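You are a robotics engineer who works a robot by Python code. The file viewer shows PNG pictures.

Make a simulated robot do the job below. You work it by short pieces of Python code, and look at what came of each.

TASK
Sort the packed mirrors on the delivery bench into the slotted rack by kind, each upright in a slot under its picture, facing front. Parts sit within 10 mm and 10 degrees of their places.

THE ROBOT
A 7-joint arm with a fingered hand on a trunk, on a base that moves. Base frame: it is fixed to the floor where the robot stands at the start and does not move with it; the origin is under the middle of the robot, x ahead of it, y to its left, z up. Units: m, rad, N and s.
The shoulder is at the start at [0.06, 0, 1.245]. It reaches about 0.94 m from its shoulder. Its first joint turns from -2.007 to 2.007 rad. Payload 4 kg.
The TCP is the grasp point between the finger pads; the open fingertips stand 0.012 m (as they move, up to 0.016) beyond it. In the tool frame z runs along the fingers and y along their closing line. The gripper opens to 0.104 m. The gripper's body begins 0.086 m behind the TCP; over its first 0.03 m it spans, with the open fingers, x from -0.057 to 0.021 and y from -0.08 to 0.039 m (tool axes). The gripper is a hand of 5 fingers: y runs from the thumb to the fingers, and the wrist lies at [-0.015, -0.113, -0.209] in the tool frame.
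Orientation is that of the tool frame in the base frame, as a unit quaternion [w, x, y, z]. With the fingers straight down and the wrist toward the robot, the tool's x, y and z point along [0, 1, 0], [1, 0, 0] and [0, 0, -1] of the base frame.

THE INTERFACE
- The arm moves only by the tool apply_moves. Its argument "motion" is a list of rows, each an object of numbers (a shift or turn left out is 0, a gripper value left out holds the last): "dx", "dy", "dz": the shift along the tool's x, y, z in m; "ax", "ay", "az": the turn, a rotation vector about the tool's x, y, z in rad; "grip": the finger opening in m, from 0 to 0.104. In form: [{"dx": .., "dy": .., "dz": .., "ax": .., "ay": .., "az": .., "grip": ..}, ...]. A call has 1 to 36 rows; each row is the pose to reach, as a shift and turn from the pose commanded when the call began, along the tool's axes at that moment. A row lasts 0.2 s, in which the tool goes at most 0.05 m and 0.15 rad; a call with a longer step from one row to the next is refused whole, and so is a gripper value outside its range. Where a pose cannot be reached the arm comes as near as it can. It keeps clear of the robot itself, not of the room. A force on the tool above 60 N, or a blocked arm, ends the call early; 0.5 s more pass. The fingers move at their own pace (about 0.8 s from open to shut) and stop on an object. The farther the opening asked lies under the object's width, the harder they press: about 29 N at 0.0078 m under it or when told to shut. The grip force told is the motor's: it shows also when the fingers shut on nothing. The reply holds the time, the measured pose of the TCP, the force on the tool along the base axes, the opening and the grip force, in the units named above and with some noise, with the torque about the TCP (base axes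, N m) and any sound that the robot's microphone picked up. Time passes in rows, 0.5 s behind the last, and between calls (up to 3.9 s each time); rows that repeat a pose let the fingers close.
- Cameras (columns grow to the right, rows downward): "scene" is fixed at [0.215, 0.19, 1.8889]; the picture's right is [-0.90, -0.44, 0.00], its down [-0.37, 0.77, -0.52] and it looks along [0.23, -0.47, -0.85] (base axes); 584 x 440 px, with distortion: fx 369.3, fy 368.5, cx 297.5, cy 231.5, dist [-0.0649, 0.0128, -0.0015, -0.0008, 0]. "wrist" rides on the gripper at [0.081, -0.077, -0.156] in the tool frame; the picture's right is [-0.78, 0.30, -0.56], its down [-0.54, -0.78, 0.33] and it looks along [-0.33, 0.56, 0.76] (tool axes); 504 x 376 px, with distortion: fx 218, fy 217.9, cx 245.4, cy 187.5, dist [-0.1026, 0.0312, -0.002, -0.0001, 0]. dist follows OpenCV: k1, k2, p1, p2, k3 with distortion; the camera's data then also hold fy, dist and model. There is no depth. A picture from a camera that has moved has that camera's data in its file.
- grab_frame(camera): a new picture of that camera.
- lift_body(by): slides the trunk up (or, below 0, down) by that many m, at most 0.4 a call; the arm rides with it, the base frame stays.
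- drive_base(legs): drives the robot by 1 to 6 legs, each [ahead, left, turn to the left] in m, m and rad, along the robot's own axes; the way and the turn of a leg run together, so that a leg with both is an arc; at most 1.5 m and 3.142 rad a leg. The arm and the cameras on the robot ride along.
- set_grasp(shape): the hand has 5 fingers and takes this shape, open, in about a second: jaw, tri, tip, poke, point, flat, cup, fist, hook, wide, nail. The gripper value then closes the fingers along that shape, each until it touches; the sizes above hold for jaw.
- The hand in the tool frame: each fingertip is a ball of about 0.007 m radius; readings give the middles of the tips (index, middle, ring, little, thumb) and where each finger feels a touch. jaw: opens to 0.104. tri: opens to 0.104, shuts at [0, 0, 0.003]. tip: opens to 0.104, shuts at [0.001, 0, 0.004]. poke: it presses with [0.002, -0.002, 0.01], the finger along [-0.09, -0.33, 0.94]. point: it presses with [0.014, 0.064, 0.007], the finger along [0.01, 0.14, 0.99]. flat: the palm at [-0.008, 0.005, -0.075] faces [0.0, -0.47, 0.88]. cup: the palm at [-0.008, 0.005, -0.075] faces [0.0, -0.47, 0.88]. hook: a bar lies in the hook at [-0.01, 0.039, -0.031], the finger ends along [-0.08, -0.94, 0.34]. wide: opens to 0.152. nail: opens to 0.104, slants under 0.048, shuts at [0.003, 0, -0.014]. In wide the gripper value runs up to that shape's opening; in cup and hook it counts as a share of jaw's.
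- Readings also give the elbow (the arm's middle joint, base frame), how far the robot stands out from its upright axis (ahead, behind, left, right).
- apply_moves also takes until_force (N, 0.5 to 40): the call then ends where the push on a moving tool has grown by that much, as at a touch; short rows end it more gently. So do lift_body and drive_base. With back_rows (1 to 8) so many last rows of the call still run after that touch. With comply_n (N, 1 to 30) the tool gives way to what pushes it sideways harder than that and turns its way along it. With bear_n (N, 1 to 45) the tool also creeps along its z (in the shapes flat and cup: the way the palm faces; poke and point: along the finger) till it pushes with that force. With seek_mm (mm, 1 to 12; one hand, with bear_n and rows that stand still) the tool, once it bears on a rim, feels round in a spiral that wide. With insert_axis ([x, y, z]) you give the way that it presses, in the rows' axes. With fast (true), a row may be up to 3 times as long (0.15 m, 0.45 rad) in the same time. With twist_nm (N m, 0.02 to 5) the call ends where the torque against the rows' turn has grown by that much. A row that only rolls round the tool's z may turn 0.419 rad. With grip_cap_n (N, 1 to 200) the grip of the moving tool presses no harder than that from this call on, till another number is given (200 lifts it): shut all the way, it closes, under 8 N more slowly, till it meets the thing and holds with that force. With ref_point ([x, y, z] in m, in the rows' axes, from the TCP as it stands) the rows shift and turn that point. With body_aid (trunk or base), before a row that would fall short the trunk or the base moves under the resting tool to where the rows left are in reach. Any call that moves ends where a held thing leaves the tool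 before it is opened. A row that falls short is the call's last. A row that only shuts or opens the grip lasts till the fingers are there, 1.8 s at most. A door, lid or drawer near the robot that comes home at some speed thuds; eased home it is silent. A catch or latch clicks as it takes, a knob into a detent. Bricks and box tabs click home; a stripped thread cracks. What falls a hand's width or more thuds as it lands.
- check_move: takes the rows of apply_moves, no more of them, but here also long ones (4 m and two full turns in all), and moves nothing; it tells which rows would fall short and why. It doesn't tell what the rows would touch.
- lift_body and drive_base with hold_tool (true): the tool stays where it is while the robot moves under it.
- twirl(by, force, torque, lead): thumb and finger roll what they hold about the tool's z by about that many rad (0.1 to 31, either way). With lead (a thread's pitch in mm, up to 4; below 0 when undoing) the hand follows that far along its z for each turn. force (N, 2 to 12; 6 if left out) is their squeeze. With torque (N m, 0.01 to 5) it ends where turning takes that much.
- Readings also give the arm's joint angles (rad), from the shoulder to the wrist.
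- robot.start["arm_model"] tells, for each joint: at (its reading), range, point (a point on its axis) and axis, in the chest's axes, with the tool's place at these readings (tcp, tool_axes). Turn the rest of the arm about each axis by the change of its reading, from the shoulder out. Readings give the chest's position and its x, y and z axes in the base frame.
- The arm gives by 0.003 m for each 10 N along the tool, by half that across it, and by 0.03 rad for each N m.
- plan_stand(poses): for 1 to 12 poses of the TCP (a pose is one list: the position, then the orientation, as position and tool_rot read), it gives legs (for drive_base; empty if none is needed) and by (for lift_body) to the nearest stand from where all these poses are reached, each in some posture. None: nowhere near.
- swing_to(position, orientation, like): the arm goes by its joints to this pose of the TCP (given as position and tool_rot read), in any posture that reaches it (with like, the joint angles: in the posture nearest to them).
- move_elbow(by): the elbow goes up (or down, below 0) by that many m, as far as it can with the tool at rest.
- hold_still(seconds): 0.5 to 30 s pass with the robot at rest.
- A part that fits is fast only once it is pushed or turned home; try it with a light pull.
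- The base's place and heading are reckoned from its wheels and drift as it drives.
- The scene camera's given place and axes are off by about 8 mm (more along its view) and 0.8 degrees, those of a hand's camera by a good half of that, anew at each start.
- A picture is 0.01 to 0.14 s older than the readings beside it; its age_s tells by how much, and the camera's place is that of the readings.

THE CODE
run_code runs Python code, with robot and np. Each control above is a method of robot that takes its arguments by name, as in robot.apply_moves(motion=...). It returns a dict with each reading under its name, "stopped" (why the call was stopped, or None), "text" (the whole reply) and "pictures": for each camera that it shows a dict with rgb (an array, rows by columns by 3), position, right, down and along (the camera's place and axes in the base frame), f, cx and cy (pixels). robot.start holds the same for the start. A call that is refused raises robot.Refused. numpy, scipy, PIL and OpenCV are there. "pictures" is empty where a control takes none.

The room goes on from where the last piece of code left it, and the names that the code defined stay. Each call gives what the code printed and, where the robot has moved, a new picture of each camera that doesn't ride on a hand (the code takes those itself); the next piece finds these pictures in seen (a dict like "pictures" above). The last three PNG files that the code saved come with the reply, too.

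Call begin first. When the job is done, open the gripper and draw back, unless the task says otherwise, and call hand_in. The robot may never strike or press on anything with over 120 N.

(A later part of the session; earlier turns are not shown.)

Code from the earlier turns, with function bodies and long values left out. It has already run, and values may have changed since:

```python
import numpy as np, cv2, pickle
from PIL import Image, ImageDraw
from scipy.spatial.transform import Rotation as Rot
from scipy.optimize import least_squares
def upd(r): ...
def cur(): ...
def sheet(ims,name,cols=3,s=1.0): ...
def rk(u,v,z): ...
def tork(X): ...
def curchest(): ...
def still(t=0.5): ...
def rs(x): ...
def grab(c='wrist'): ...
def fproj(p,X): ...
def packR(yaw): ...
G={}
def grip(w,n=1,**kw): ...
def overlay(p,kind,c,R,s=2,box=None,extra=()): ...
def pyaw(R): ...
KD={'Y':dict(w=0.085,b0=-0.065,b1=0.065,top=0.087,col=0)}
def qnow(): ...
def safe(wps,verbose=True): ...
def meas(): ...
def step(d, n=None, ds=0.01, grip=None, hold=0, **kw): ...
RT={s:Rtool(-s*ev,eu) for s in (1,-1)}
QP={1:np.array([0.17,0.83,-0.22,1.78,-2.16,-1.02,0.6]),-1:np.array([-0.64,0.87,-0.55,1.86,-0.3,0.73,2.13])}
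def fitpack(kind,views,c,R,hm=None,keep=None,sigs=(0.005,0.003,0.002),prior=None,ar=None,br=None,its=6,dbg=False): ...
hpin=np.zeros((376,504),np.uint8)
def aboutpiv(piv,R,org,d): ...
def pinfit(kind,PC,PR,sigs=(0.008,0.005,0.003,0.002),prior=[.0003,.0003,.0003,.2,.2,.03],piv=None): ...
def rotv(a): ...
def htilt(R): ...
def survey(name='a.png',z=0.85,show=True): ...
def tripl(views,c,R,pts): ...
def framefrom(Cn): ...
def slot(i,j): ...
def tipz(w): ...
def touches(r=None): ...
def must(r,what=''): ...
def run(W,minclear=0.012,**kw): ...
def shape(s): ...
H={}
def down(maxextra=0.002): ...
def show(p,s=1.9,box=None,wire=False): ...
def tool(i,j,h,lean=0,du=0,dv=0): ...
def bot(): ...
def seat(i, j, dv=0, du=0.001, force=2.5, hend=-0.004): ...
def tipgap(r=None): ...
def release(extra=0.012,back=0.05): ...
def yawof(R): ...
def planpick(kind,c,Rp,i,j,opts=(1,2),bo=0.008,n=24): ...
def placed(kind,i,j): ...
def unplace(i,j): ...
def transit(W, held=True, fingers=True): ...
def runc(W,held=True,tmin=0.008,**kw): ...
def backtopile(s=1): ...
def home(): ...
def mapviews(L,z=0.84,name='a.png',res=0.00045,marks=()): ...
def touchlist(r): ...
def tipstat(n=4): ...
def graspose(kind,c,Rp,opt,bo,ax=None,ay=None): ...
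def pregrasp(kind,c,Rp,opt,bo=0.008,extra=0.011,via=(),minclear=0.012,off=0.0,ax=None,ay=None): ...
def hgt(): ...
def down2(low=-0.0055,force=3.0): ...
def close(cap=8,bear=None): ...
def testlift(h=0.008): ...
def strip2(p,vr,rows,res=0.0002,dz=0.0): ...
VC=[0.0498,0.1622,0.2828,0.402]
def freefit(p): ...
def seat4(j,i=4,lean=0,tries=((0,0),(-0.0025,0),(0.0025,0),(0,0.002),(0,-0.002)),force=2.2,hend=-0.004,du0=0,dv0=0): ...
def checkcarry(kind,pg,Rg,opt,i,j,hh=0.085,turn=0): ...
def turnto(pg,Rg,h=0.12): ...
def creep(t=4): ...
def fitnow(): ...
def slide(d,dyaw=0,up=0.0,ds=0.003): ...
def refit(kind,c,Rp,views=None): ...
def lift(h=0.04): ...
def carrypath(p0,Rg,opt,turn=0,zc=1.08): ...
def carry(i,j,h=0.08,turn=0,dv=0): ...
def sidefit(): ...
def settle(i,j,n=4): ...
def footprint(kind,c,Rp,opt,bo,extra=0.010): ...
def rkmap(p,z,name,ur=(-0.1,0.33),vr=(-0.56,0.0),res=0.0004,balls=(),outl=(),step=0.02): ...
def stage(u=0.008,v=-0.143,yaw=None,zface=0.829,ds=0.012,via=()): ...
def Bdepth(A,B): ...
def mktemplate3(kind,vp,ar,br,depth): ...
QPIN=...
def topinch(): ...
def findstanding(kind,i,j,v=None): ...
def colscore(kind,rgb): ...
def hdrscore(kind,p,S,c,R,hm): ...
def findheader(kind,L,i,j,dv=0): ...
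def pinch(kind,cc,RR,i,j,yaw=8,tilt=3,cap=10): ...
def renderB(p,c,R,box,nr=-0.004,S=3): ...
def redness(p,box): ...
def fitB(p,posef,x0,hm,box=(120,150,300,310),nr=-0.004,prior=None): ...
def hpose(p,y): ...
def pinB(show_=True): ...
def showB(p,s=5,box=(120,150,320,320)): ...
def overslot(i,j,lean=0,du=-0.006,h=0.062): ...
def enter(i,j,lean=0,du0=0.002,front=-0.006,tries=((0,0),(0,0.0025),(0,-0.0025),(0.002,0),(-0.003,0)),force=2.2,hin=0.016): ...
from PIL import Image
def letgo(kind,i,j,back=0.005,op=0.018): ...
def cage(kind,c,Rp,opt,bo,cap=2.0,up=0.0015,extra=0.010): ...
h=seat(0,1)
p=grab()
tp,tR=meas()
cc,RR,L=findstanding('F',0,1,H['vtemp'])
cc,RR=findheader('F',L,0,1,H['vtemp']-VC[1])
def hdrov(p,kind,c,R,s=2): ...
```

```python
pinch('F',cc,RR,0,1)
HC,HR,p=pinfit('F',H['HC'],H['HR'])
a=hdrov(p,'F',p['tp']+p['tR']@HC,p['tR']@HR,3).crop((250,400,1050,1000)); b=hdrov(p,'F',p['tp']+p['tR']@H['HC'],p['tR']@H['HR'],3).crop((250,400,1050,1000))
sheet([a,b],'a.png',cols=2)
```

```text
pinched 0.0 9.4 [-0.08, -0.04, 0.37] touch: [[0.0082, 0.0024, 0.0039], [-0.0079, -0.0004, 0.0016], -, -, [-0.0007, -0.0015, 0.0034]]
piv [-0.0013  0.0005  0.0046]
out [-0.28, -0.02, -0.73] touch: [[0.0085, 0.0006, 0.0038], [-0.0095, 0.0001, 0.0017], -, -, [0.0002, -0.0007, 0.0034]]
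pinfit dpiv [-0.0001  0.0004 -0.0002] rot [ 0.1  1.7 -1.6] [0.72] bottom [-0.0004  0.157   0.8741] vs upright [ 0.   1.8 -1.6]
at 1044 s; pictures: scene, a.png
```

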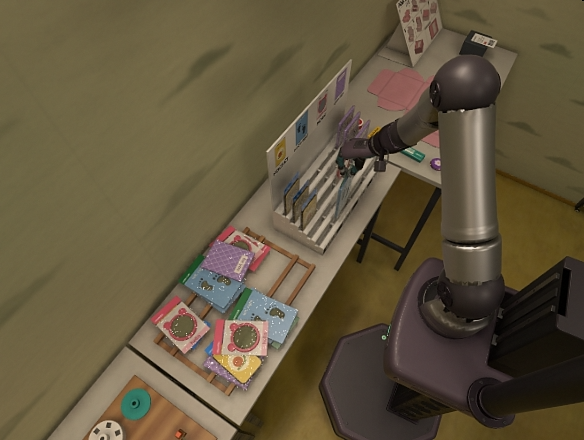

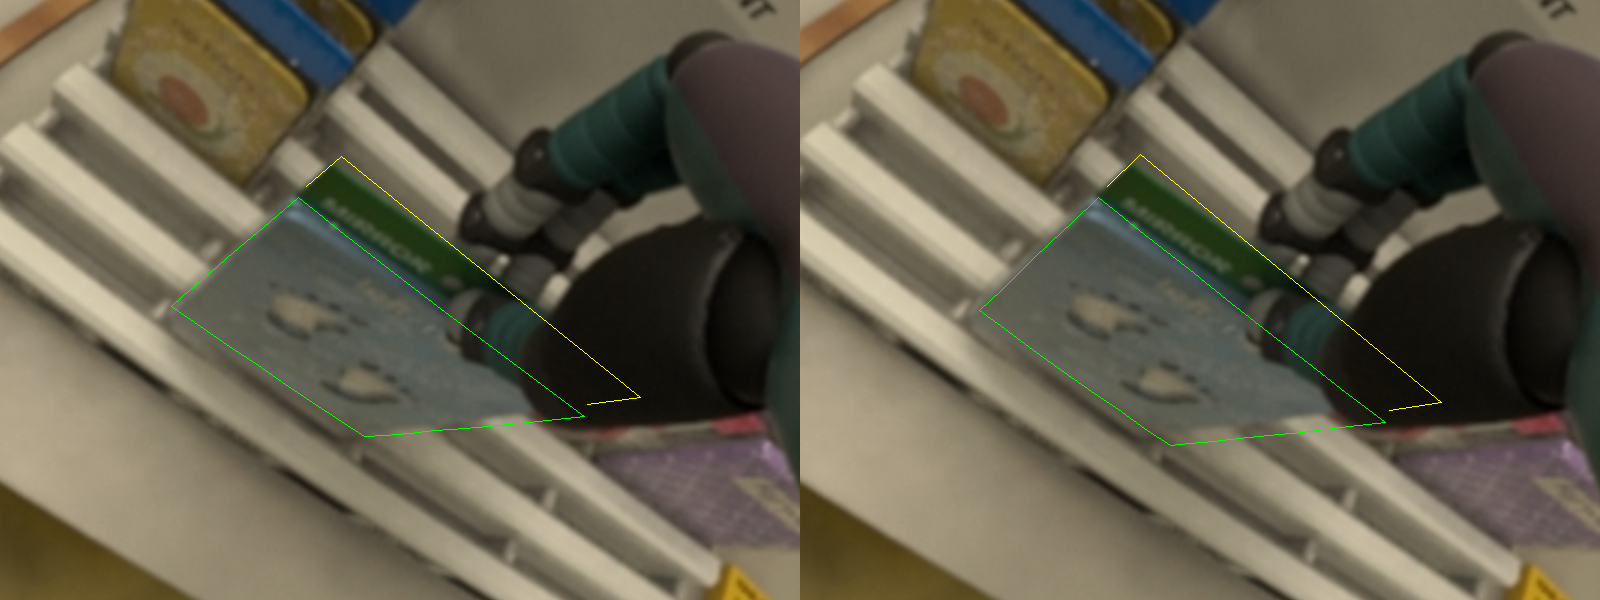

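```python
def blueness(p,box):
    a=cv2.GaussianBlur(p['rgb'].astype(np.float32),(0,0),0.6)[box[1]:box[3],box[0]:box[2]]+4
    return (a[...,1]+a[...,2]-2*a[...,0])/a.sum(2), (2*a[...,1]-a[...,0]-a[...,2])/a.sum(2)
def polyim(p,X,box,ss=4,hull=False):
    u,v=fproj(p,np.array(X)); P=np.stack([(u-box[0]+.5)*ss-.5,(v-box[1]+.5)*ss-.5],1)
    if hull: P=cv2.convexHull(P.astype(np.float32))[:,0]
    m=np.zeros(((box[3]-box[1])*ss,(box[2]-box[0])*ss),np.uint8); cv2.fillPoly(m,[np.int32(np.round(P*16))],255,cv2.LINE_AA,4)
    return cv2.GaussianBlur(cv2.resize(m.astype(np.float32)/255,(box[2]-box[0],box[3]-box[1]),interpolation=cv2.INTER_AREA),(0,0),1.2)
def renderF(p,c,R,box,w=0.0548,bb=0.076):
    body=polyim(p,[c+R@[a*w,b*bb,n] for a in(-1,1) for b in(-1,1) for n in(-0.0006,-0.0079)],box,hull=True)
    hd=polyim(p,[c+R@[a*0.0555,b,-0.00425] for a,b in[(-1,0.076),(1,0.076),(1,0.100),(-1,0.100)]],box)
    h2=polyim(p,[c+R@[a*0.0555,b,-0.00425] for a,b in[(-1,0.0775),(1,0.0775),(1,0.100),(-1,0.100)]],box)
    return np.clip(body+hd,0,1),h2
BOXF=(110,150,300,320)
def pinF(prior=(5,5,1.5,1.0,1.0,1.0),box=BOXF,p=None,bg=None):
    if p is None: p=grab()
    S,Gn=blueness(p,box); m=(hpin[box[1]:box[3],box[0]:box[2]]==0); prior=np.array(prior)
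    s0,h0=renderF(p,*hpose(p,np.zeros(6)),box)
    inn=np.median(S[(s0>0.99)&(h0<0.01)&m]); out=np.median(S[(s0<0.01)&m]); T=np.clip((S-out)/(inn-out),0,1); TG=np.clip((Gn-0.08)/0.12,0,1)
    def f(x):
        s,h=renderF(p,*hpose(p,x),box); return np.r_[((s-T)*m).ravel(),((h-TG)*m).ravel()*0.7,x/prior*2]
    J=lambda x:np.stack([(f(x+e)-f(x-e))/0.6 for e in np.eye(6)*0.3],1)
    s=least_squares(f,np.zeros(6),J,max_nfev=15); y=s.x; cc,RR=hpose(p,y)
    H['HC'],H['HR']=p['tR'].T@(cc-p['tp']),p['tR'].T@RR; print('pinF',y.round(1),round(2*s.cost),'levels',round(inn,3),round(out,3),'bottom',tork(cc+RR@[0,KD['F']['b0'],-0.00425]))
    a=hdrov(p,'F',cc,RR,4).crop([4*b for b in box]); s_,h_=renderF(p,cc,RR,box)
    b=Image.fromarray(np.uint8(255*np.stack([T*m,s_*m,TG*m],-1))).resize(a.size); sheet([a,b],'a.png',cols=2); return p
p=pinF()
```

```text
pinF [-0.3  4.  -0.8  0.8  0.9 -0.2] 873 levels -0.013 -0.106 bottom [-0.0013  0.1582  0.8741]
at 1044 s; pictures: a.png
```

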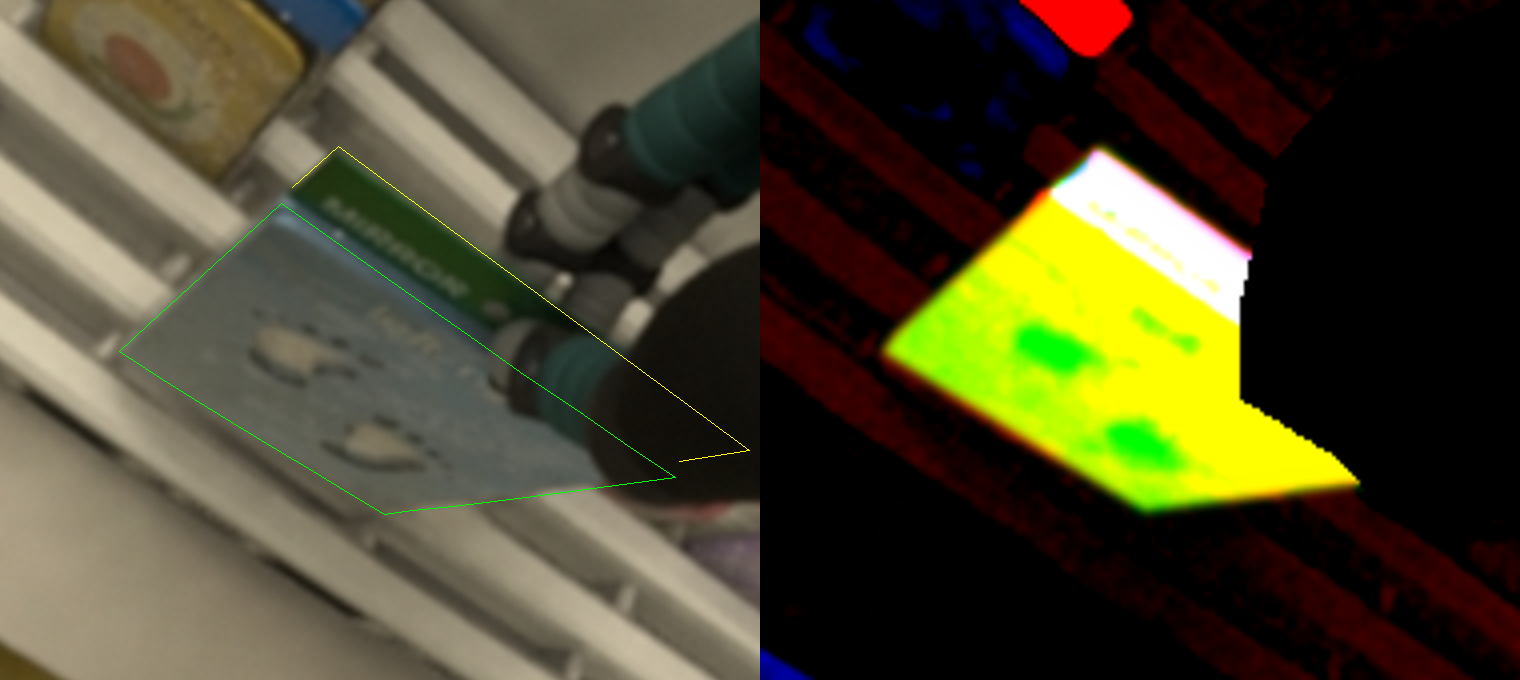

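```python
T,dz=overslot(2,1); print(dz); still(); p=pinF()
h=enter(2,1); print(h); h=settle(2,1)
```

```text
-2.220446049250313e-16
pinF [ 0.2  4.6 -0.9  1.   0.9 -0.4] 2079 levels -0.019 -0.101 bottom [0.0592 0.1616 0.9125]
try 0 0 [ 0.0025 -0.0013  0.0385] -> [ 0.0018 -0.0016  0.0161] free [0.0, 0.3, -1.9]
0.01610803283063733
 settle [ 0.0017 -0.0014  0.016 ] [-0.16 -0.02 -0.71]
 settle [ 0.0038 -0.     -0.0002] [-0.17  0.02  0.05]
settled [ 0.0038 -0.     -0.0002]
at 1061 s; pictures: scene, a.png
```

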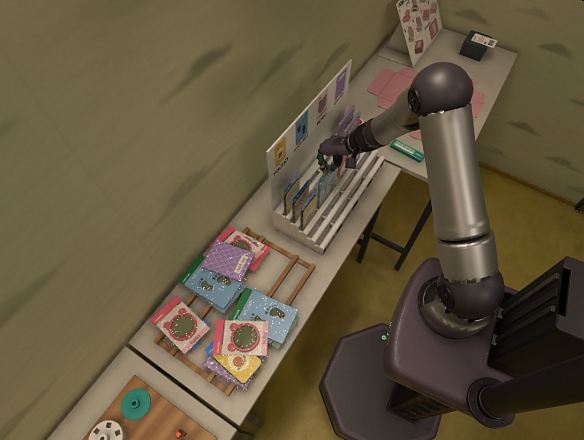

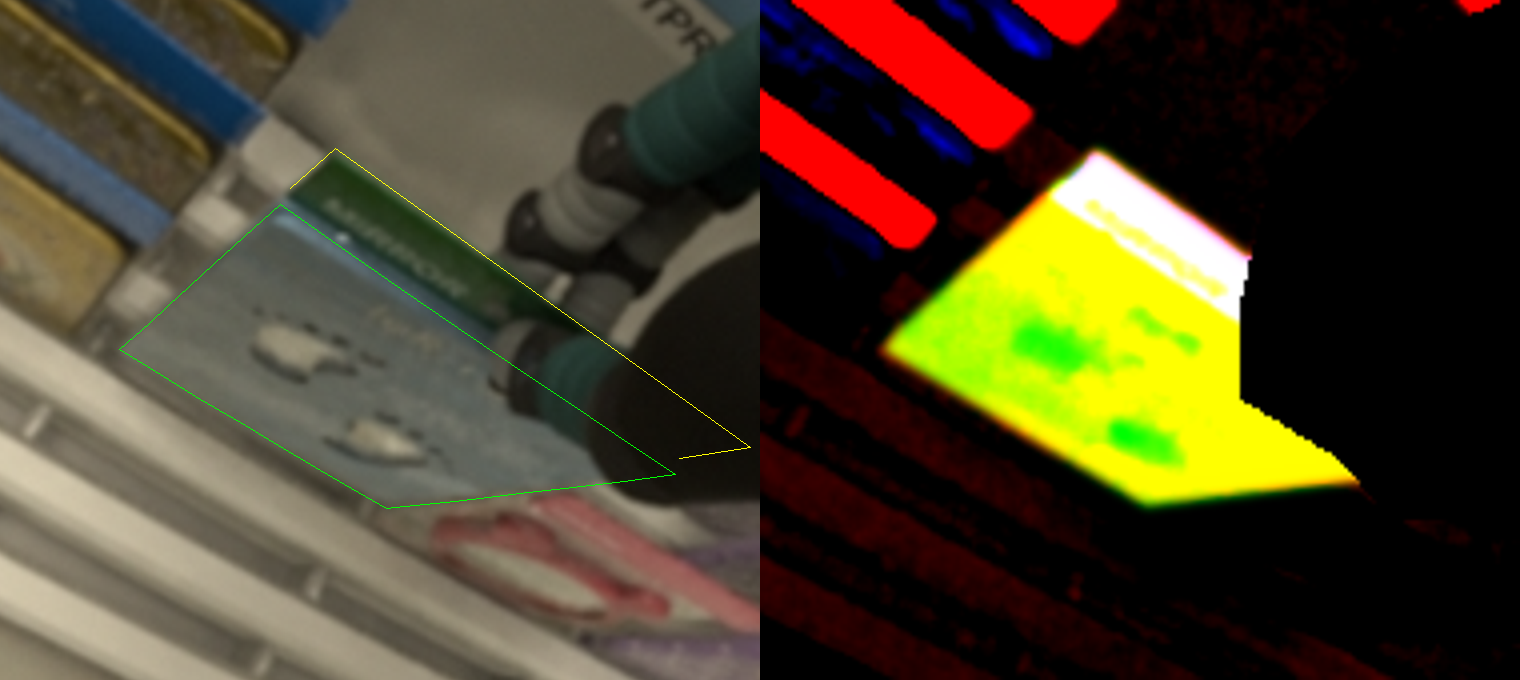

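```python
letgo('F',2,1,back=0.003); p0=grab()
home(); shape('wide')
c,Rp=rk(0.2172,-0.1976,0.846),packR(-174.4); pg,Rg=graspose('Q',c,Rp,2,0.004); turnto(pg,Rg)
c,Rp=refit('Q',c,Rp)[:2]; print(tork(c),pyaw(Rp)); p=grab()
r4=fitpack('F',[p],*G['F3a'],ar=(-0.054,0.02),prior=[.004,.004,.0005,.002,.002,.05]); print('F3a',tork(r4[0]),pyaw(r4[1]),r4[2]); G['F3a']=r4[:2]
sheet([Image.fromarray(p0['rgb']).resize((1008,752)),overlay(p,'F',*G['F3a'])],'a.png',cols=2,s=0.9)
```

```text
back None [-0.2, 0.4, -1.0]
open 0.0169 [-0.17, -0.01, -0.14] no touch
home q [ 0.251  0.485  0.124  2.079 -2.152 -0.696  0.965]
q [ 0.169  1.372 -0.04   0.696 -2.463 -1.382  1.072]
refit [-0.0014  0.0013 -0.    ] -174.3 [0.75]
[ 0.2157 -0.1987  0.846 ] -174.30012256428734
F3a [ 0.2071 -0.279   0.8373] -4.933692227389839 [0.81]
at 1074 s; pictures: scene, a.png
```

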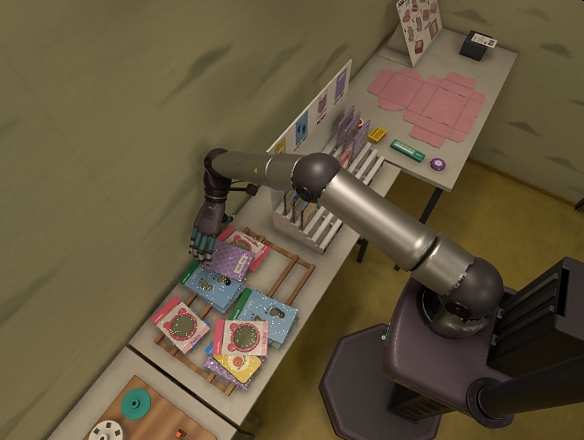

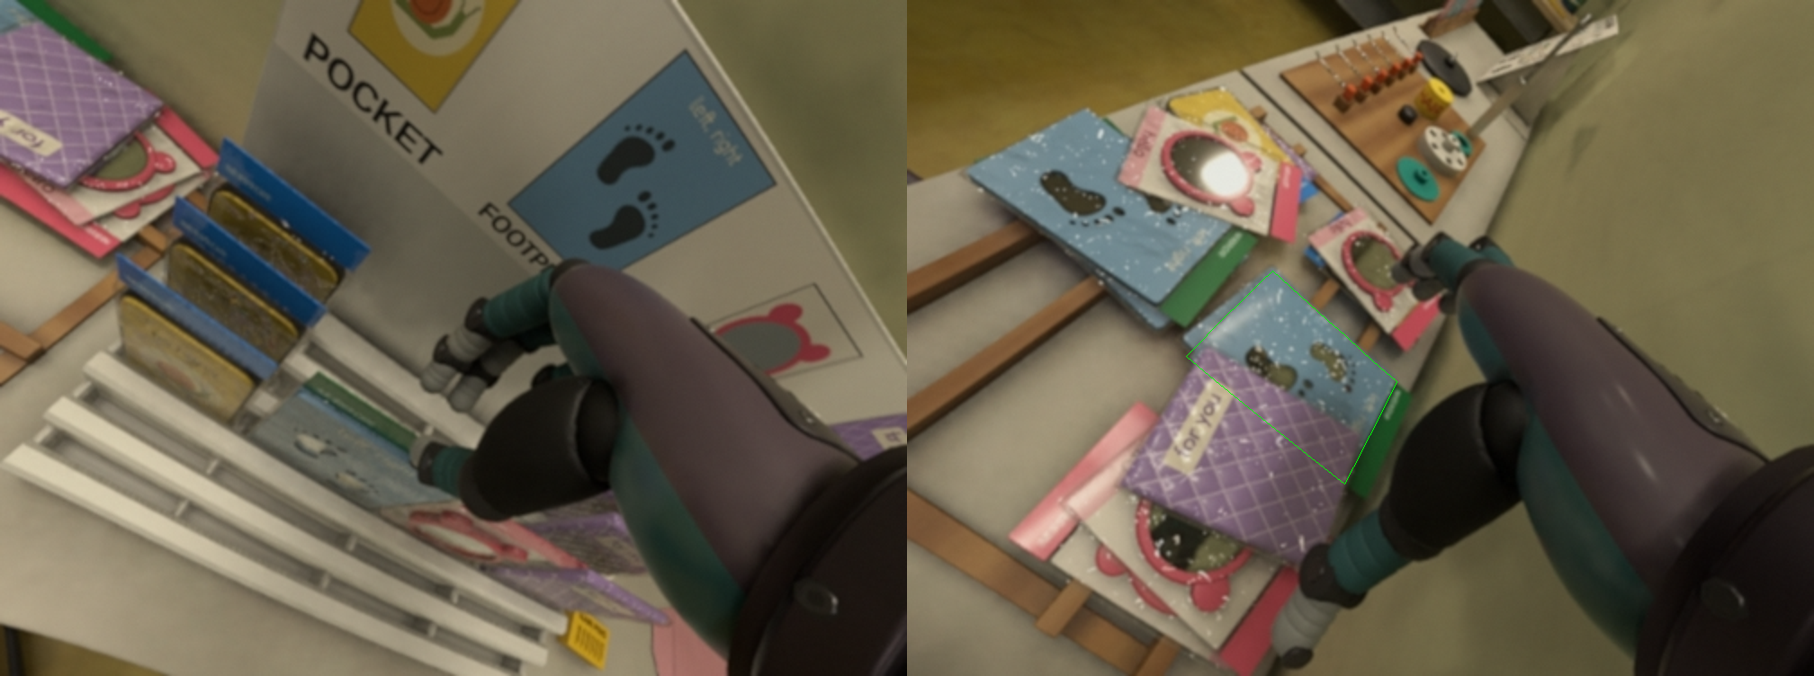

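```python
def cage(kind,c,Rp,opt,bo,cap=2.0,extra=0.010,h0=-0.0012):
    pregrasp(kind,c,Rp,opt,bo,extra=extra,ax=0,ay=3); down2(low=-0.003,force=1.8)
    step([0,0,h0-hgt()],n=2); r=grip(KD[kind]['w']-0.012,1,grip_cap_n=cap); r=still(0.5); print('caged h',round(hgt(),4),r['grip_force'],r['mean force'])
    for k in range(2):
        if r['mean force'][2]>1.5 and hgt()<0.0003: step([0,0,0.0007]); r=still(0.5); print('h',round(hgt(),4),r['mean force'])
    tipstat(2)
def slideto(kind,u,v,yaw,z=0.846,lag=0.002,tol=0.003):
    for k in range(3):
        p=grab(); cc,RR,q=fitpack(kind,[p],H['c'],H['Rp'],prior=[.004,.004,.0005,.002,.002,.05]); d=rk(u,v,cc[2])-cc; dy=(yaw-pyaw(RR)+180)%360-180
        print('pack',tork(cc),round(pyaw(RR),1),q,'to go',d,round(dy,1))
        if np.linalg.norm(d)<tol and abs(dy)<3: break
        H['c']=np.r_[cc[:2],z]; H['Rp']=packR(pyaw(RR)); n=np.linalg.norm(d); f=min(1,0.055/n)
        slide(d*f*(1+lag/n*(f==1)),dy*f); tipstat(2)
    return p
def uncage(kind,z=0.846):
    grip(KD[kind]['w']+0.010,1,grip_cap_n=6); step([0,0,0.012],ds=0.006); still()
    p=grab(); c,Rp,q=fitpack(kind,[p],H['c'],H['Rp'],prior=[.004,.004,.0005,.002,.002,.05]); print('lies at',tork(c),pyaw(Rp),q)
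    return np.r_[c[:2],z],packR(pyaw(Rp)),p
cage('Q',c,Rp,2,0.004)
p=slideto('Q',0.208,-0.281,175)
overlay(p,'Q',H['c'],H['Rp']).save('a.png')
```

```text
q [ 0.16  1.4  -0.05  0.69 -2.47 -1.36  1.07] m 0.39 e 0.000 jump 0.03 (0.02, 'wall', 18) elb [-0.04 -0.12  1.33]
  q [ 0.17  1.67 -0.04  0.44 -2.47 -1.34  1.06] m 0.39 e 0.000 jump 0.09 (0.02, 'wall', 18) elb [-0.04 -0.12  1.23]
gap 0.1198
down: h -0.0029 touched no touch [-0.4, 0.7, -0.5]
caged h -0.0001 2.3 [0.15, 0.21, 2.53]
h 0.0 [0.46, 0.48, 2.56]
h 0.0009 [-0.4, 0.36, 1.33]
  tips: i ctr 1.4 touch 2.8 (dy -5.7); m ctr 2.8 touch 10.8 (dy 2.3); r ctr 0.0 touch 1.0 (dy -6.2); t ctr 0.0 touch 2.3 (dy 5.7) F [-0.4  0.3  1. ] gap 0.1090
pack [ 0.2158 -0.1988  0.8459] -174.9 [0.74] to go [0.0001 0.0826 0.    ] -10.1
slide None [-1.3, -1.8, 3.6]
  tips: i ctr 2.3 touch 2.9 (dy -6.1); r ctr -0.4 touch 2.3 (dy -6.9); t ctr 0.0 touch 3.5 (dy 4.9) F [-0.5 -0.4  2.6] gap 0.1079
pack [ 0.211  -0.2533  0.8461] 178.9 [0.75] to go [-0.0003  0.0279  0.    ] -3.9
slide None [0.8, -1.5, 2.6]
  tips: i ctr 2.1 touch 3.1 (dy -6.6); r ctr -0.2 touch 1.1 (dy -7.3); t ctr 0.0 touch 3.3 (dy 4.2) F [ 0.4 -1.2  2.7] gap 0.1081
pack [ 0.2073 -0.2819  0.8459] 174.8 [0.74] to go [ 0.0007 -0.001   0.    ] 0.2
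at 1097 s; pictures: scene, a.png
```

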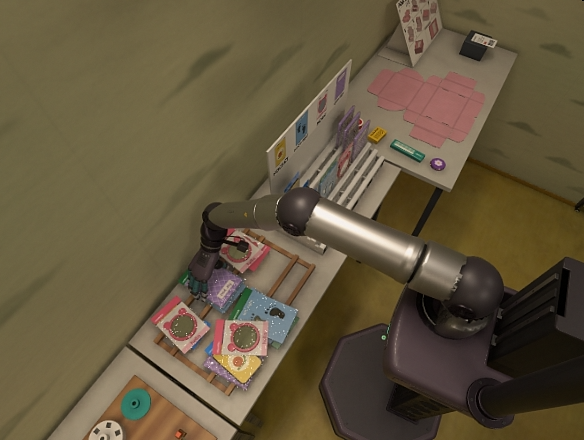

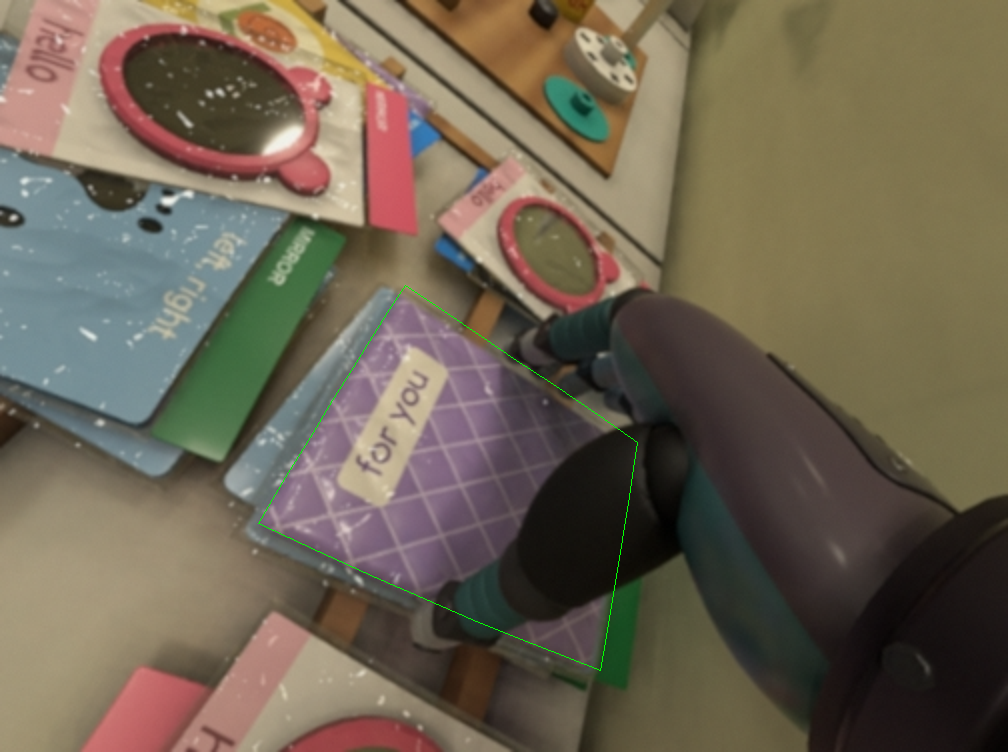

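```python
c,Rp,p=uncage('Q')
rkmap(p,0.8375,'a.png',ur=(0.08,0.33),vr=(-0.40,-0.16),res=0.0003,balls=footprint('Q',c,Rp,2,0.012),outl=[('Q',c,Rp),('F',*G['F3a'])])
pg,Rg=graspose('Q',c,Rp,2,0.012); checkcarry('Q',pg,Rg,2,1,3)
```

```text
lies at [ 0.2072 -0.2824  0.8461] 174.79164463785153 [0.73]
carry: would fall short: row 9, 10, 11 (row 9: joint 5 at its end (1 is at the shoulder); short by 0.008 m and 0.838 rad; another posture of the arm reaches the last pose; with body_aid the robot looks for a place from which the rows are in reach) margin 0.04 clear [(0.028, 'w0', 2)]
Traceback (most recent call last):
  File "code139", line 3, in <module>
    pg,Rg=graspose('Q',c,Rp,2,0.012); checkcarry('Q',pg,Rg,2,1,3)
                                      ~~~~~~~~~~^^^^^^^^^^^^^^^^^
  File "code87", line 15, in checkcarry
    if 'every' not in t: raise RuntimeError('carry not reachable')
                         ^^^^^^^^^^^^^^^^^^^^^^^^^^^^^^^^^^^^^^^^^
RuntimeError: carry not reachable
at 1099 s; pictures: scene, a.png
```

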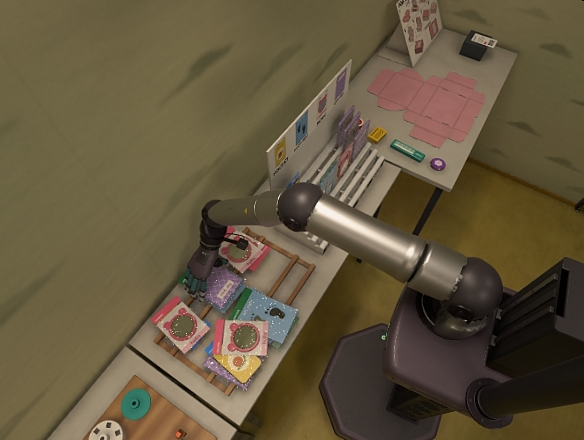

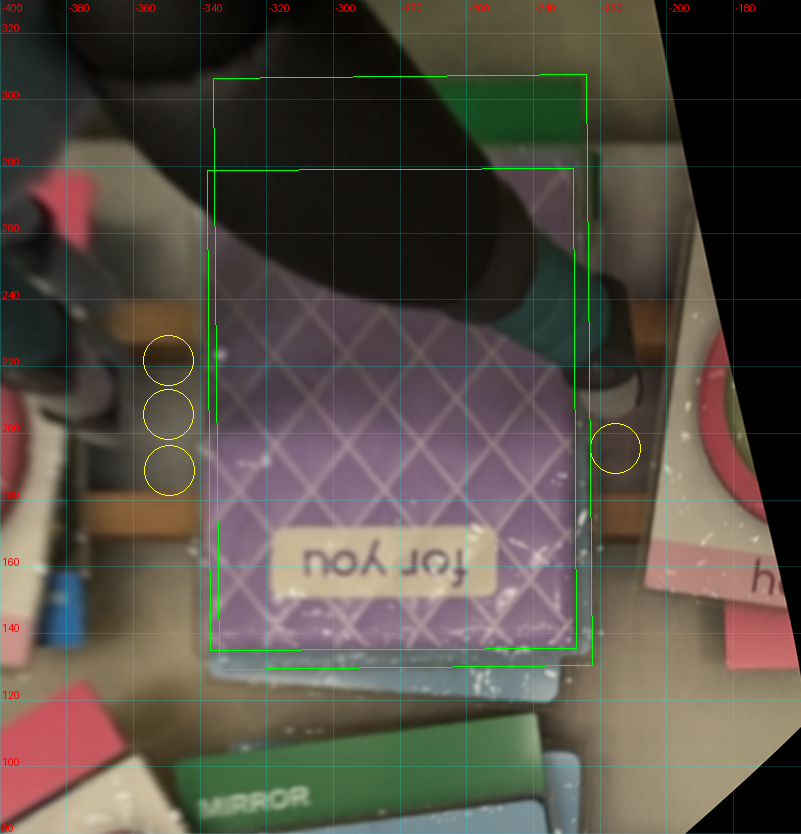

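```python
print(QP,QPIN); print([ (j['range']) for j in robot.start['arm_model']['joints']] if isinstance(robot.start['arm_model'],dict) and 'joints' in robot.start['arm_model'] else robot.start['arm_model'])
print(qnow())
for turn in (0,1,-1):
    W=[(pg,Rg)]+carrypath(pg,Rg,2,turn)+[(rk(*(slot(1,3)+[-0.008,0,0.185])),RT[-1]),(rk(*(slot(1,3)+[0,0,0.085])),RT[-1])]
    print('turn',turn); safe(W)
```

```text
{1: array([ 0.17,  0.83, -0.22,  1.78, -2.16, -1.02,  0.6 ]), -1: array([-0.64,  0.87, -0.55,  1.86, -0.3 ,  0.73,  2.13])} [ 1.04  0.75  0.11  1.84 -1.8  -0.41  1.  ]
{'at': [0.70564, 0.24243, -0.943, 1.87902, 0.8793, 1.31039, -1.96594], 'range': [[-1.95477, 1.95477], [-0.31416, 2.70526], [-2.56563, 2.56563], [0.03491, 2.6529], [-2.86234, 2.86234], [-2.00713, 2.00713], [-3.00197, 3.00197]], 'point': [[0.0597, 0.0004, -0.0999], [0.0596, 0.0004, 0.0001], [0.0788, -0.0159, 0.1021], [0.1235, -0.054, 0.3399], [0.1076, -0.1539, 0.2919], [0.0739, -0.3663, 0.1899], [0.116, -0.3663, 0.134]], 'axis': [[0.0003, -0.0003, -1.0], [0.6485, 0.7612, -0.0001], [0.1825, -0.1554, 0.9709], [0.979, -0.0624, -0.194], [-0.1418, -0.8923, -0.4286], [0.737, -0.3842, 0.556], [0.602, -0.0007, -0.7985]], 'slides': [False, False, False, False, False, False, False], 'tcp': [0.1874, -0.3515, -0.0193], 'tool_axes': [[-0.0003, 1.0, -0.0011], [1.0, 0.0003, 0.0002], [0.0002, -0.0011, -1.0]]}
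## jclear (q0, q1, n=25)
## chk (wps)
## ik (p, R, q0, chest=None, marg=0.04, it=60)
[ 0.035  1.494 -0.042  0.777 -2.325 -1.058  1.157]
turn 0
  q [ 0.05  1.52 -0.03  0.78 -2.31 -1.05  1.12] m 0.55 e 0.000 jump 0.04 (0.057, 'wall', 18) elb [-0.04 -0.16  1.28]
  q [ 0.04  1.23 -0.04  0.98 -2.33 -1.12  1.18] m 0.53 e 0.000 jump 0.06 (0.057, 'wall', 18) elb [-0.06 -0.16  1.38]
  q [ 0.19  0.66 -0.    1.9  -2.25 -0.88  0.78] m 0.54 e 0.000 jump 0.15 (0.083, 'wall', 18) elb [-0.17 -0.12  1.54]
  q [ 0.06  0.82  0.04  1.57 -2.81 -1.32  0.42] m 0.05 e 0.000 jump 0.06 (0.117, 'board', 18) elb [-0.13 -0.15  1.51]
  q [-0.66  0.96 -0.69  1.54 -2.82 -1.43 -0.54] m 0.04 e 0.000 jump 0.09 (0.13, 'board', 0) elb [-0.18 -0.34  1.47]
  q [-1.14  1.04 -1.05  1.85 -2.82 -0.92 -1.42] m 0.04 e 0.000 jump 0.09 (0.173, 'board', 0) elb [-0.29 -0.43  1.44]
  q [-1.08  0.95 -1.21  2.04 -2.82 -0.78 -1.68] m 0.04 e 0.000 jump 0.07 (0.195, 'board', 0) elb [-0.28 -0.4   1.47]
  q [-0.18  0.84 -1.02  1.95 -2.82 -0.36 -2.29] m 0.04 e 0.000 jump 0.10 (0.094, 'board', 0) elb [-0.14 -0.22  1.5 ]
  q [ 0.08  1.58 -0.71  2.15 -2.65  1.67 -0.68] m 0.04 e 0.134 jump 2.25 (0.113, 'board', 0) elb [-0.04 -0.15  1.26]
  q [ 0.55  1.82 -1.06  1.35 -2.82  1.31 -0.56] m 0.04 e 0.000 jump 0.11 (0.086, 'p23', 2) elb [-0.08  0.01  1.18]
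  q [ 0.65  1.99 -0.99  1.06 -2.71  1.25 -0.73] m 0.07 e 0.000 jump 0.08 (0.028, 'w0', 2) elb [-0.12  0.02  1.12]
  check: would fall short: row 9, 10, 11 (row 9: joint 5 at its end (1 is at the shoulder); short by 0.008 m and 0.838 rad; another posture of the arm reaches the last pose; with body_aid the robot looks for a place from which the rows are in reach)
turn 1
  q [ 0.05  1.52 -0.03  0.78 -2.31 -1.05  1.12] m 0.55 e 0.000 jump 0.04 (0.057, 'wall', 18) elb [-0.04 -0.16  1.28]
  q [ 0.04  1.23 -0.04  0.98 -2.33 -1.12  1.18] m 0.53 e 0.000 jump 0.06 (0.057, 'wall', 18) elb [-0.06 -0.16  1.38]
  q [ 0.19  0.66 -0.    1.9  -2.25 -0.88  0.78] m 0.54 e 0.000 jump 0.15 (0.083, 'wall', 18) elb [-0.17 -0.12  1.54]
  q [ 0.12  0.5   0.05  2.26 -0.96 -0.34  0.5 ] m 0.39 e 0.000 jump 0.20 (0.148, 'board', 18) elb [-0.22 -0.14  1.57]
  q [-1.1   0.76 -0.92  2.23  0.57  0.04  0.5 ] m 0.34 e 0.000 jump 0.19 (0.211, 'p20', 2) elb [-0.3  -0.37  1.52]
  q [-1.26  1.3  -1.31  1.85  0.7   1.06  1.42] m 0.45 e 0.000 jump 0.10 (0.218, 'wall', 0) elb [-0.32 -0.47  1.36]
  q [-1.15  1.18 -1.39  2.04  0.66  0.89  1.17] m 0.61 e 0.000 jump 0.06 (0.195, 'board', 0) elb [-0.29 -0.45  1.4 ]
  q [-0.27  0.97 -1.17  1.95  0.71  0.44  0.53] m 0.56 e 0.000 jump 0.10 (0.094, 'board', 0) elb [-0.12 -0.25  1.47]
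  q [ 1.18  1.25  0.18  2.15 -0.37 -1.74  1.33] m 0.26 e 0.000 jump 0.33 (0.113, 'board', 0) elb [-0.23  0.15  1.38]
  q [ 1.27  1.4   0.06  1.35 -0.55 -1.21  1.72] m 0.33 e 0.000 jump 0.11 (0.086, 'p23', 2) elb [-0.25  0.18  1.33]
  q [ 1.25  1.69  0.06  1.06 -0.55 -1.21  1.72] m 0.69 e 0.000 jump 0.08 (0.028, 'w0', 2) elb [-0.25  0.18  1.23]
  check: would fall short: row 9, 10, 11 (row 9: joint 5 at its end (1 is at the shoulder); short by 0.008 m and 0.838 rad; another posture of the arm reaches the last pose; with body_aid the robot looks for a place from which the rows are in reach)
turn -1
  q [ 0.05  1.52 -0.03  0.78 -2.31 -1.05  1.12] m 0.55 e 0.000 jump 0.04 (0.057, 'wall', 18) elb [-0.04 -0.16  1.28]
  q [ 0.04  1.23 -0.04  0.98 -2.33 -1.12  1.18] m 0.53 e 0.000 jump 0.06 (0.057, 'wall', 18) elb [-0.06 -0.16  1.38]
  q [ 0.19  0.66 -0.    1.9  -2.25 -0.88  0.78] m 0.54 e 0.000 jump 0.15 (0.083, 'wall', 18) elb [-0.17 -0.12  1.54]
  q [ 0.12  0.5   0.05  2.26 -0.96 -0.34  0.5 ] m 0.39 e 0.000 jump 0.20 (0.148, 'board', 18) elb [-0.22 -0.14  1.57]
  q [-1.1   0.76 -0.92  2.23  0.57  0.04  0.5 ] m 0.34 e 0.000 jump 0.19 (0.211, 'p20', 2) elb [-0.3  -0.37  1.52]
  q [-1.26  1.3  -1.31  1.85  0.7   1.06  1.42] m 0.45 e 0.000 jump 0.10 (0.218, 'wall', 0) elb [-0.32 -0.47  1.36]
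  q [-1.15  1.18 -1.39  2.04  0.66  0.89  1.17] m 0.61 e 0.000 jump 0.06 (0.195, 'board', 0) elb [-0.29 -0.45  1.4 ]
  q [-0.27  0.97 -1.17  1.95  0.71  0.44  0.53] m 0.56 e 0.000 jump 0.10 (0.094, 'board', 0) elb [-0.12 -0.25  1.47]
  q [ 1.18  1.25  0.18  2.15 -0.37 -1.74  1.33] m 0.26 e 0.000 jump 0.33 (0.113, 'board', 0) elb [-0.23  0.15  1.38]
  q [ 1.27  1.4   0.06  1.35 -0.55 -1.21  1.72] m 0.33 e 0.000 jump 0.11 (0.086, 'p23', 2) elb [-0.25  0.18  1.33]
  q [ 1.25  1.69  0.06  1.06 -0.55 -1.21  1.72] m 0.69 e 0.000 jump 0.08 (0.028, 'w0', 2) elb [-0.25  0.18  1.23]
  check: would fall short: row 9, 10, 11 (row 9: joint 5 at its end (1 is at the shoulder); short by 0.008 m and 0.838 rad; another posture of the arm reaches the last pose; with body_aid the robot looks for a place from which the rows are in reach)
at 1099 s; pictures: scene
```

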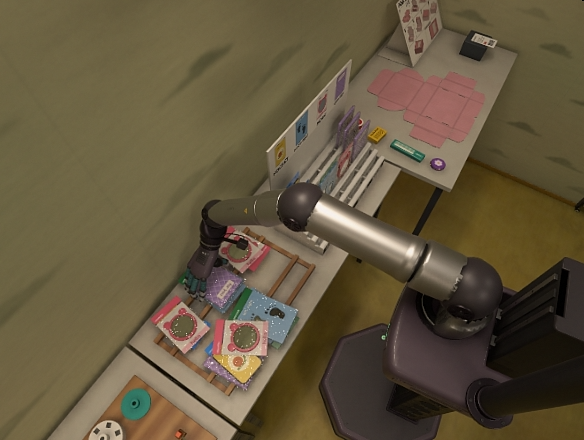

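```python
def flippath(p0,Rg,opt,sgn,P0=(0.0,-0.22,1.06),P1=(-0.03,0.16,1.10),n=6):
    s=1 if opt==1 else -1; rv=Rot.from_matrix(RT[s]@Rg.T).as_rotvec(); a=np.linalg.norm(rv); ax=rv/a
    if np.sign(ax[2])!=sgn: ax=-ax; a=2*np.pi-a
    W=[(np.r_[p0[:2],0.97],Rg),(rk(*P0),Rg)]
    for k in range(1,n+1):
        t=k/n; W.append((rk(*(np.array(P0)*(1-t)+np.array(P1)*t)),Rot.from_rotvec(ax*a*t).as_matrix()@Rg))
    return W
for sgn in (1,-1):
    W=[(pg,Rg)]+flippath(pg,Rg,2,sgn)+[(rk(-0.02,VC[3],1.08),RT[-1]),(rk(*(slot(1,3)+[-0.008,0,0.185])),RT[-1]),(rk(*(slot(1,3)+[0,0,0.085])),RT[-1])]
    print('sgn',sgn); safe(W)
```

```text
sgn 1
  q [ 0.05  1.52 -0.03  0.78 -2.31 -1.05  1.12] m 0.55 e 0.000 jump 0.04 (0.057, 'wall', 18) elb [-0.04 -0.16  1.28]
  q [ 0.04  1.23 -0.04  0.98 -2.33 -1.12  1.18] m 0.53 e 0.000 jump 0.06 (0.057, 'wall', 18) elb [-0.06 -0.16  1.38]
  q [ 0.18  0.64 -0.03  1.86 -2.29 -0.97  0.86] m 0.54 e 0.000 jump 0.15 (0.082, 'wall', 18) elb [-0.18 -0.13  1.55]
  q [-0.01  0.61 -0.16  1.79 -2.74 -1.01  0.93] m 0.12 e 0.000 jump 0.08 (0.136, 'board', 18) elb [-0.19 -0.16  1.55]
  q [-0.54  0.71 -0.73  1.85 -2.82 -0.97  0.67] m 0.04 e 0.000 jump 0.12 (0.156, 'board', 4) elb [-0.2  -0.28  1.53]
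  q [-0.87  0.96 -1.07  2.03 -2.82 -0.7   0.37] m 0.04 e 0.000 jump 0.08 (0.158, 'p20', 2) elb [-0.23 -0.38  1.47]
  q [-0.96  1.24 -1.12  2.26 -2.82 -0.17  0.19] m 0.04 e 0.000 jump 0.10 (0.136, 'p20', 2) elb [-0.23 -0.43  1.38]
  q [-0.84  1.71 -1.04  2.39 -2.75  0.53  0.21] m 0.04 e 0.000 jump 0.12 (0.135, 'p20', 2) elb [-0.18 -0.42  1.22]
  q [-0.57  2.36 -1.08  2.25 -2.36  1.06  0.22] m 0.15 e 0.000 jump 0.11 (0.142, 'p21', 2) elb [-0.2  -0.29  1.02]
  q [ 0.48  2.37 -1.8   1.54 -2.39  1.12  0.15] m 0.20 e 0.000 jump 0.13 (0.136, 'table', 10) elb [-0.16 -0.05  1.02]
  q [ 0.45  2.39 -1.76  1.35 -2.28  0.98 -0.03] m 0.31 e 0.000 jump 0.07 (0.086, 'p23', 2) elb [-0.16 -0.06  1.01]
  q [ 0.53  2.44 -1.72  1.06 -2.08  0.94 -0.36] m 0.27 e 0.000 jump 0.09 (0.028, 'w0', 2) elb [-0.18 -0.05  1.  ]
  check: would fall short: row 12 (row 12: the arm would meet the robot's body; short by 0.042 m and 0.0 rad; another posture of the arm reaches the last pose; with body_aid the robot looks for a place from which the rows are in reach)
sgn -1
  q [ 0.05  1.52 -0.03  0.78 -2.31 -1.05  1.12] m 0.55 e 0.000 jump 0.04 (0.057, 'wall', 18) elb [-0.04 -0.16  1.28]
  q [ 0.04  1.23 -0.04  0.98 -2.33 -1.12  1.18] m 0.53 e 0.000 jump 0.06 (0.057, 'wall', 18) elb [-0.06 -0.16  1.38]
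  q [ 0.18  0.64 -0.03  1.86 -2.29 -0.97  0.86] m 0.54 e 0.000 jump 0.15 (0.082, 'wall', 18) elb [-0.18 -0.13  1.55]
  q [ 0.54  0.73 -0.    1.94 -1.98 -1.16  0.64] m 0.64 e 0.000 jump 0.07 (0.125, 'board', 18) elb [-0.18 -0.04  1.53]
  q [ 0.83  0.88 -0.01  1.97 -1.77 -1.4   0.59] m 0.61 e 0.000 jump 0.05 (0.112, 'p20', 2) elb [-0.19  0.04  1.49]
  q [ 1.06  1.05  0.02  1.99 -1.57 -1.59  0.66] m 0.42 e 0.000 jump 0.04 (0.112, 'p20', 2) elb [-0.21  0.11  1.44]
  q [ 1.24  1.17  0.08  2.05 -1.32 -1.69  0.8 ] m 0.32 e 0.000 jump 0.05 (0.112, 'p21', 2) elb [-0.25  0.15  1.41]
  q [ 1.38  1.22  0.2   2.15 -0.99 -1.69  0.96] m 0.30 e 0.000 jump 0.06 (0.128, 'p21', 2) elb [-0.29  0.17  1.39]
  q [ 1.48  1.19  0.42  2.25 -0.52 -1.59  1.1 ] m 0.32 e 0.000 jump 0.09 (0.144, 'p21', 2) elb [-0.33  0.18  1.4 ]
  q [ 1.56  1.25  0.32  1.54 -0.77 -1.1   1.59] m 0.39 e 0.000 jump 0.10 (0.143, 'p22', 2) elb [-0.35  0.19  1.38]
  q [ 1.47  1.44  0.34  1.35 -0.73 -1.09  1.55] m 0.43 e 0.000 jump 0.07 (0.086, 'p23', 2) elb [-0.32  0.2   1.31]
  q [ 1.41  1.72  0.31  1.06 -0.77 -1.11  1.58] m 0.50 e 0.000 jump 0.08 (0.028, 'w0', 2) elb [-0.3   0.19  1.22]
  check: would fall short: row 12 (row 12: the arm would meet the robot's body; short by 0.032 m and 0.0 rad; another posture of the arm reaches the last pose; with body_aid the robot looks for a place from which the rows are in reach)
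at 1099 s; pictures: scene
```

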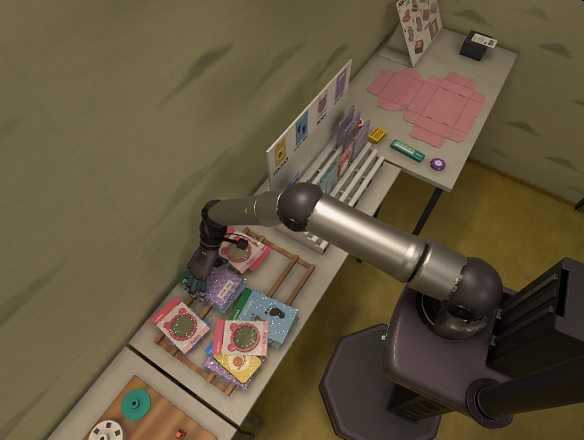

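```python
must(step([0,0,0.05],ds=0.012)); print(curchest()); print(cur()[0],meas()[0])
r=upd(robot.lift_body(by=-0.06,hold_tool=True)); print(r['stopped']); still(); print(curchest()); print(cur()[0],meas()[0])
for (i,j) in [(1,3),(0,3)]:
    W=[(pg,Rg)]+flippath(pg,Rg,2,-1)+[(rk(-0.02,VC[3],1.08),RT[-1]),(rk(*(slot(i,j)+[-0.008,0,0.185])),RT[-1]),(rk(*(slot(i,j)+[0,0,0.078])),RT[-1])]
    safe(W,verbose=(i==1))
```

```text
(array([-0.0118, -0.1746,  1.2678]), array([[ 1.    , -0.0038,  0.0023],
       [ 0.0038,  1.    ,  0.0006],
       [-0.0023, -0.0006,  1.    ]]))
[ 0.6481 -0.0867  0.9095] [ 0.6491 -0.0883  0.9091]
None
(array([-0.0107, -0.1753,  1.2113]), array([[ 1.    , -0.0038,  0.0023],
       [ 0.0038,  1.    ,  0.0006],
       [-0.0023, -0.0006,  1.    ]]))
[ 0.6488 -0.0881  0.9095] [ 0.6486 -0.0895  0.9085]
  q [ 0.05  1.38 -0.03  0.9  -2.32 -1.07  1.14] m 0.53 e 0.000 jump 0.04 (0.053, 'wall', 18) elb [-0.04 -0.16  1.28]
  q [ 0.04  1.12 -0.06  1.02 -2.35 -1.17  1.24] m 0.52 e 0.000 jump 0.06 (0.057, 'wall', 18) elb [-0.07 -0.16  1.36]
  q [ 0.14  0.51 -0.07  1.86 -2.33 -1.08  0.97] m 0.52 e 0.000 jump 0.14 (0.082, 'wall', 18) elb [-0.22 -0.13  1.52]
  q [ 0.48  0.58 -0.08  1.96 -2.   -1.25  0.76] m 0.59 e 0.000 jump 0.06 (0.125, 'board', 18) elb [-0.21 -0.07  1.5 ]
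  q [ 0.75  0.72 -0.1   2.02 -1.75 -1.48  0.7 ] m 0.53 e 0.000 jump 0.05 (0.112, 'p20', 2) elb [-0.2  -0.    1.47]
  q [ 0.97  0.87 -0.08  2.07 -1.52 -1.66  0.77] m 0.35 e 0.000 jump 0.04 (0.112, 'p20', 2) elb [-0.21  0.06  1.44]
  q [ 1.13  0.98 -0.02  2.15 -1.25 -1.75  0.91] m 0.25 e 0.000 jump 0.05 (0.112, 'p21', 2) elb [-0.24  0.11  1.41]
  q [ 1.26  1.    0.11  2.25 -0.88 -1.74  1.11] m 0.25 e 0.000 jump 0.07 (0.128, 'p21', 2) elb [-0.27  0.13  1.4 ]
  q [ 1.34  0.92  0.32  2.35 -0.38 -1.57  1.3 ] m 0.29 e 0.000 jump 0.09 (0.144, 'p21', 2) elb [-0.3   0.12  1.42]
  q [ 1.46  1.08  0.19  1.63 -0.7  -1.12  1.72] m 0.37 e 0.000 jump 0.10 (0.143, 'p22', 2) elb [-0.32  0.16  1.38]
  q [ 1.38  1.27  0.21  1.47 -0.63 -1.12  1.65] m 0.52 e 0.000 jump 0.06 (0.086, 'p23', 2) elb [-0.29  0.18  1.32]
  q [ 1.35  1.56  0.19  1.22 -0.64 -1.16  1.63] m 0.58 e 0.000 jump 0.07 (0.023, 'w0', 2) elb [-0.28  0.19  1.22]
  check: every row is in reach
  check: would fall short: row 12 (row 12: the arm would meet the robot's body; short by 0.023 m and 0.0 rad; another posture of the arm reaches the last pose; with body_aid the robot looks for a place from which the rows are in reach)
at 1103 s; pictures: scene
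```

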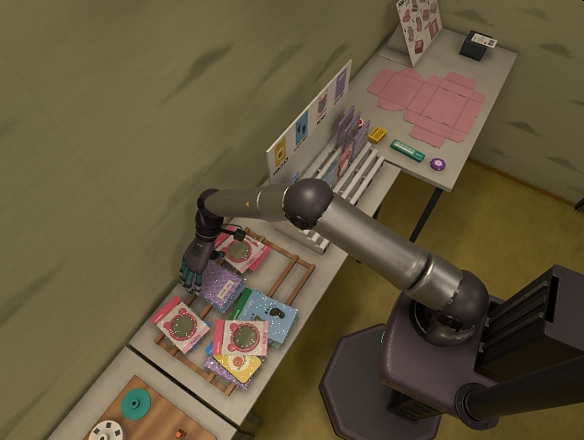

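```python
c,Rp=refit('Q',c,Rp)[:2]; print(tork(c),pyaw(Rp))
pregrasp('Q',c,Rp,2,0.012,extra=0.010,ax=-0.8,ay=3); down2(low=-0.0055,force=2.3); close(6); testlift(0.012)
p=grab(); tp,tR=meas(); overlay(p,'Q',tp+tR@H['HC'],tR@H['HR']).save('a.png')
```

```text
refit [-0.0016  0.0005 -0.    ] 175.0 [0.76]
[ 0.2055 -0.2827  0.846 ] 175.04705736517795
  q [ 0.03  1.16 -0.05  1.02 -2.34 -1.14  1.21] m 0.52 e 0.000 jump 0.05 (0.055, 'wall', 18) elb [-0.07 -0.16  1.35]
  q [ 0.04  1.37 -0.03  0.91 -2.32 -1.06  1.14] m 0.53 e 0.000 jump 0.06 (0.058, 'wall', 18) elb [-0.05 -0.16  1.28]
gap 0.1192
down: h -0.0049 free no touch [-0.3, 0.6, 0.1]
closed h -0.0048 6.1 [0.23, -0.55, 1.92] None
  tips: i ctr 2.1 touch -3.1 (dy -7.0); m ctr 4.5 touch 4.9 (dy -6.8); r ctr -0.8 touch -0.0 (dy -5.6); t ctr -0.3 touch -3.1 (dy 6.5) F [-0.4 -0.8  1.8] gap 0.1094
  tips: i ctr 2.4 touch -3.3 (dy -7.0); m ctr 3.6 touch 4.3 (dy -5.9); r ctr -0.7 touch 0.1 (dy -4.9); t ctr -0.6 touch -3.7 (dy 5.6) F [-0.   0.3 -0.6] gap 0.1087
  tips: i ctr 3.4 touch -2.9 (dy -7.3); m ctr 3.6 touch 4.2 (dy -6.0); r ctr -0.7 touch -0.3 (dy -5.2); t ctr -0.4 touch -4.1 (dy 5.3) F [ 0.2  0.1 -0.9] gap 0.1077
at 1121 s; pictures: scene, a.png
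```

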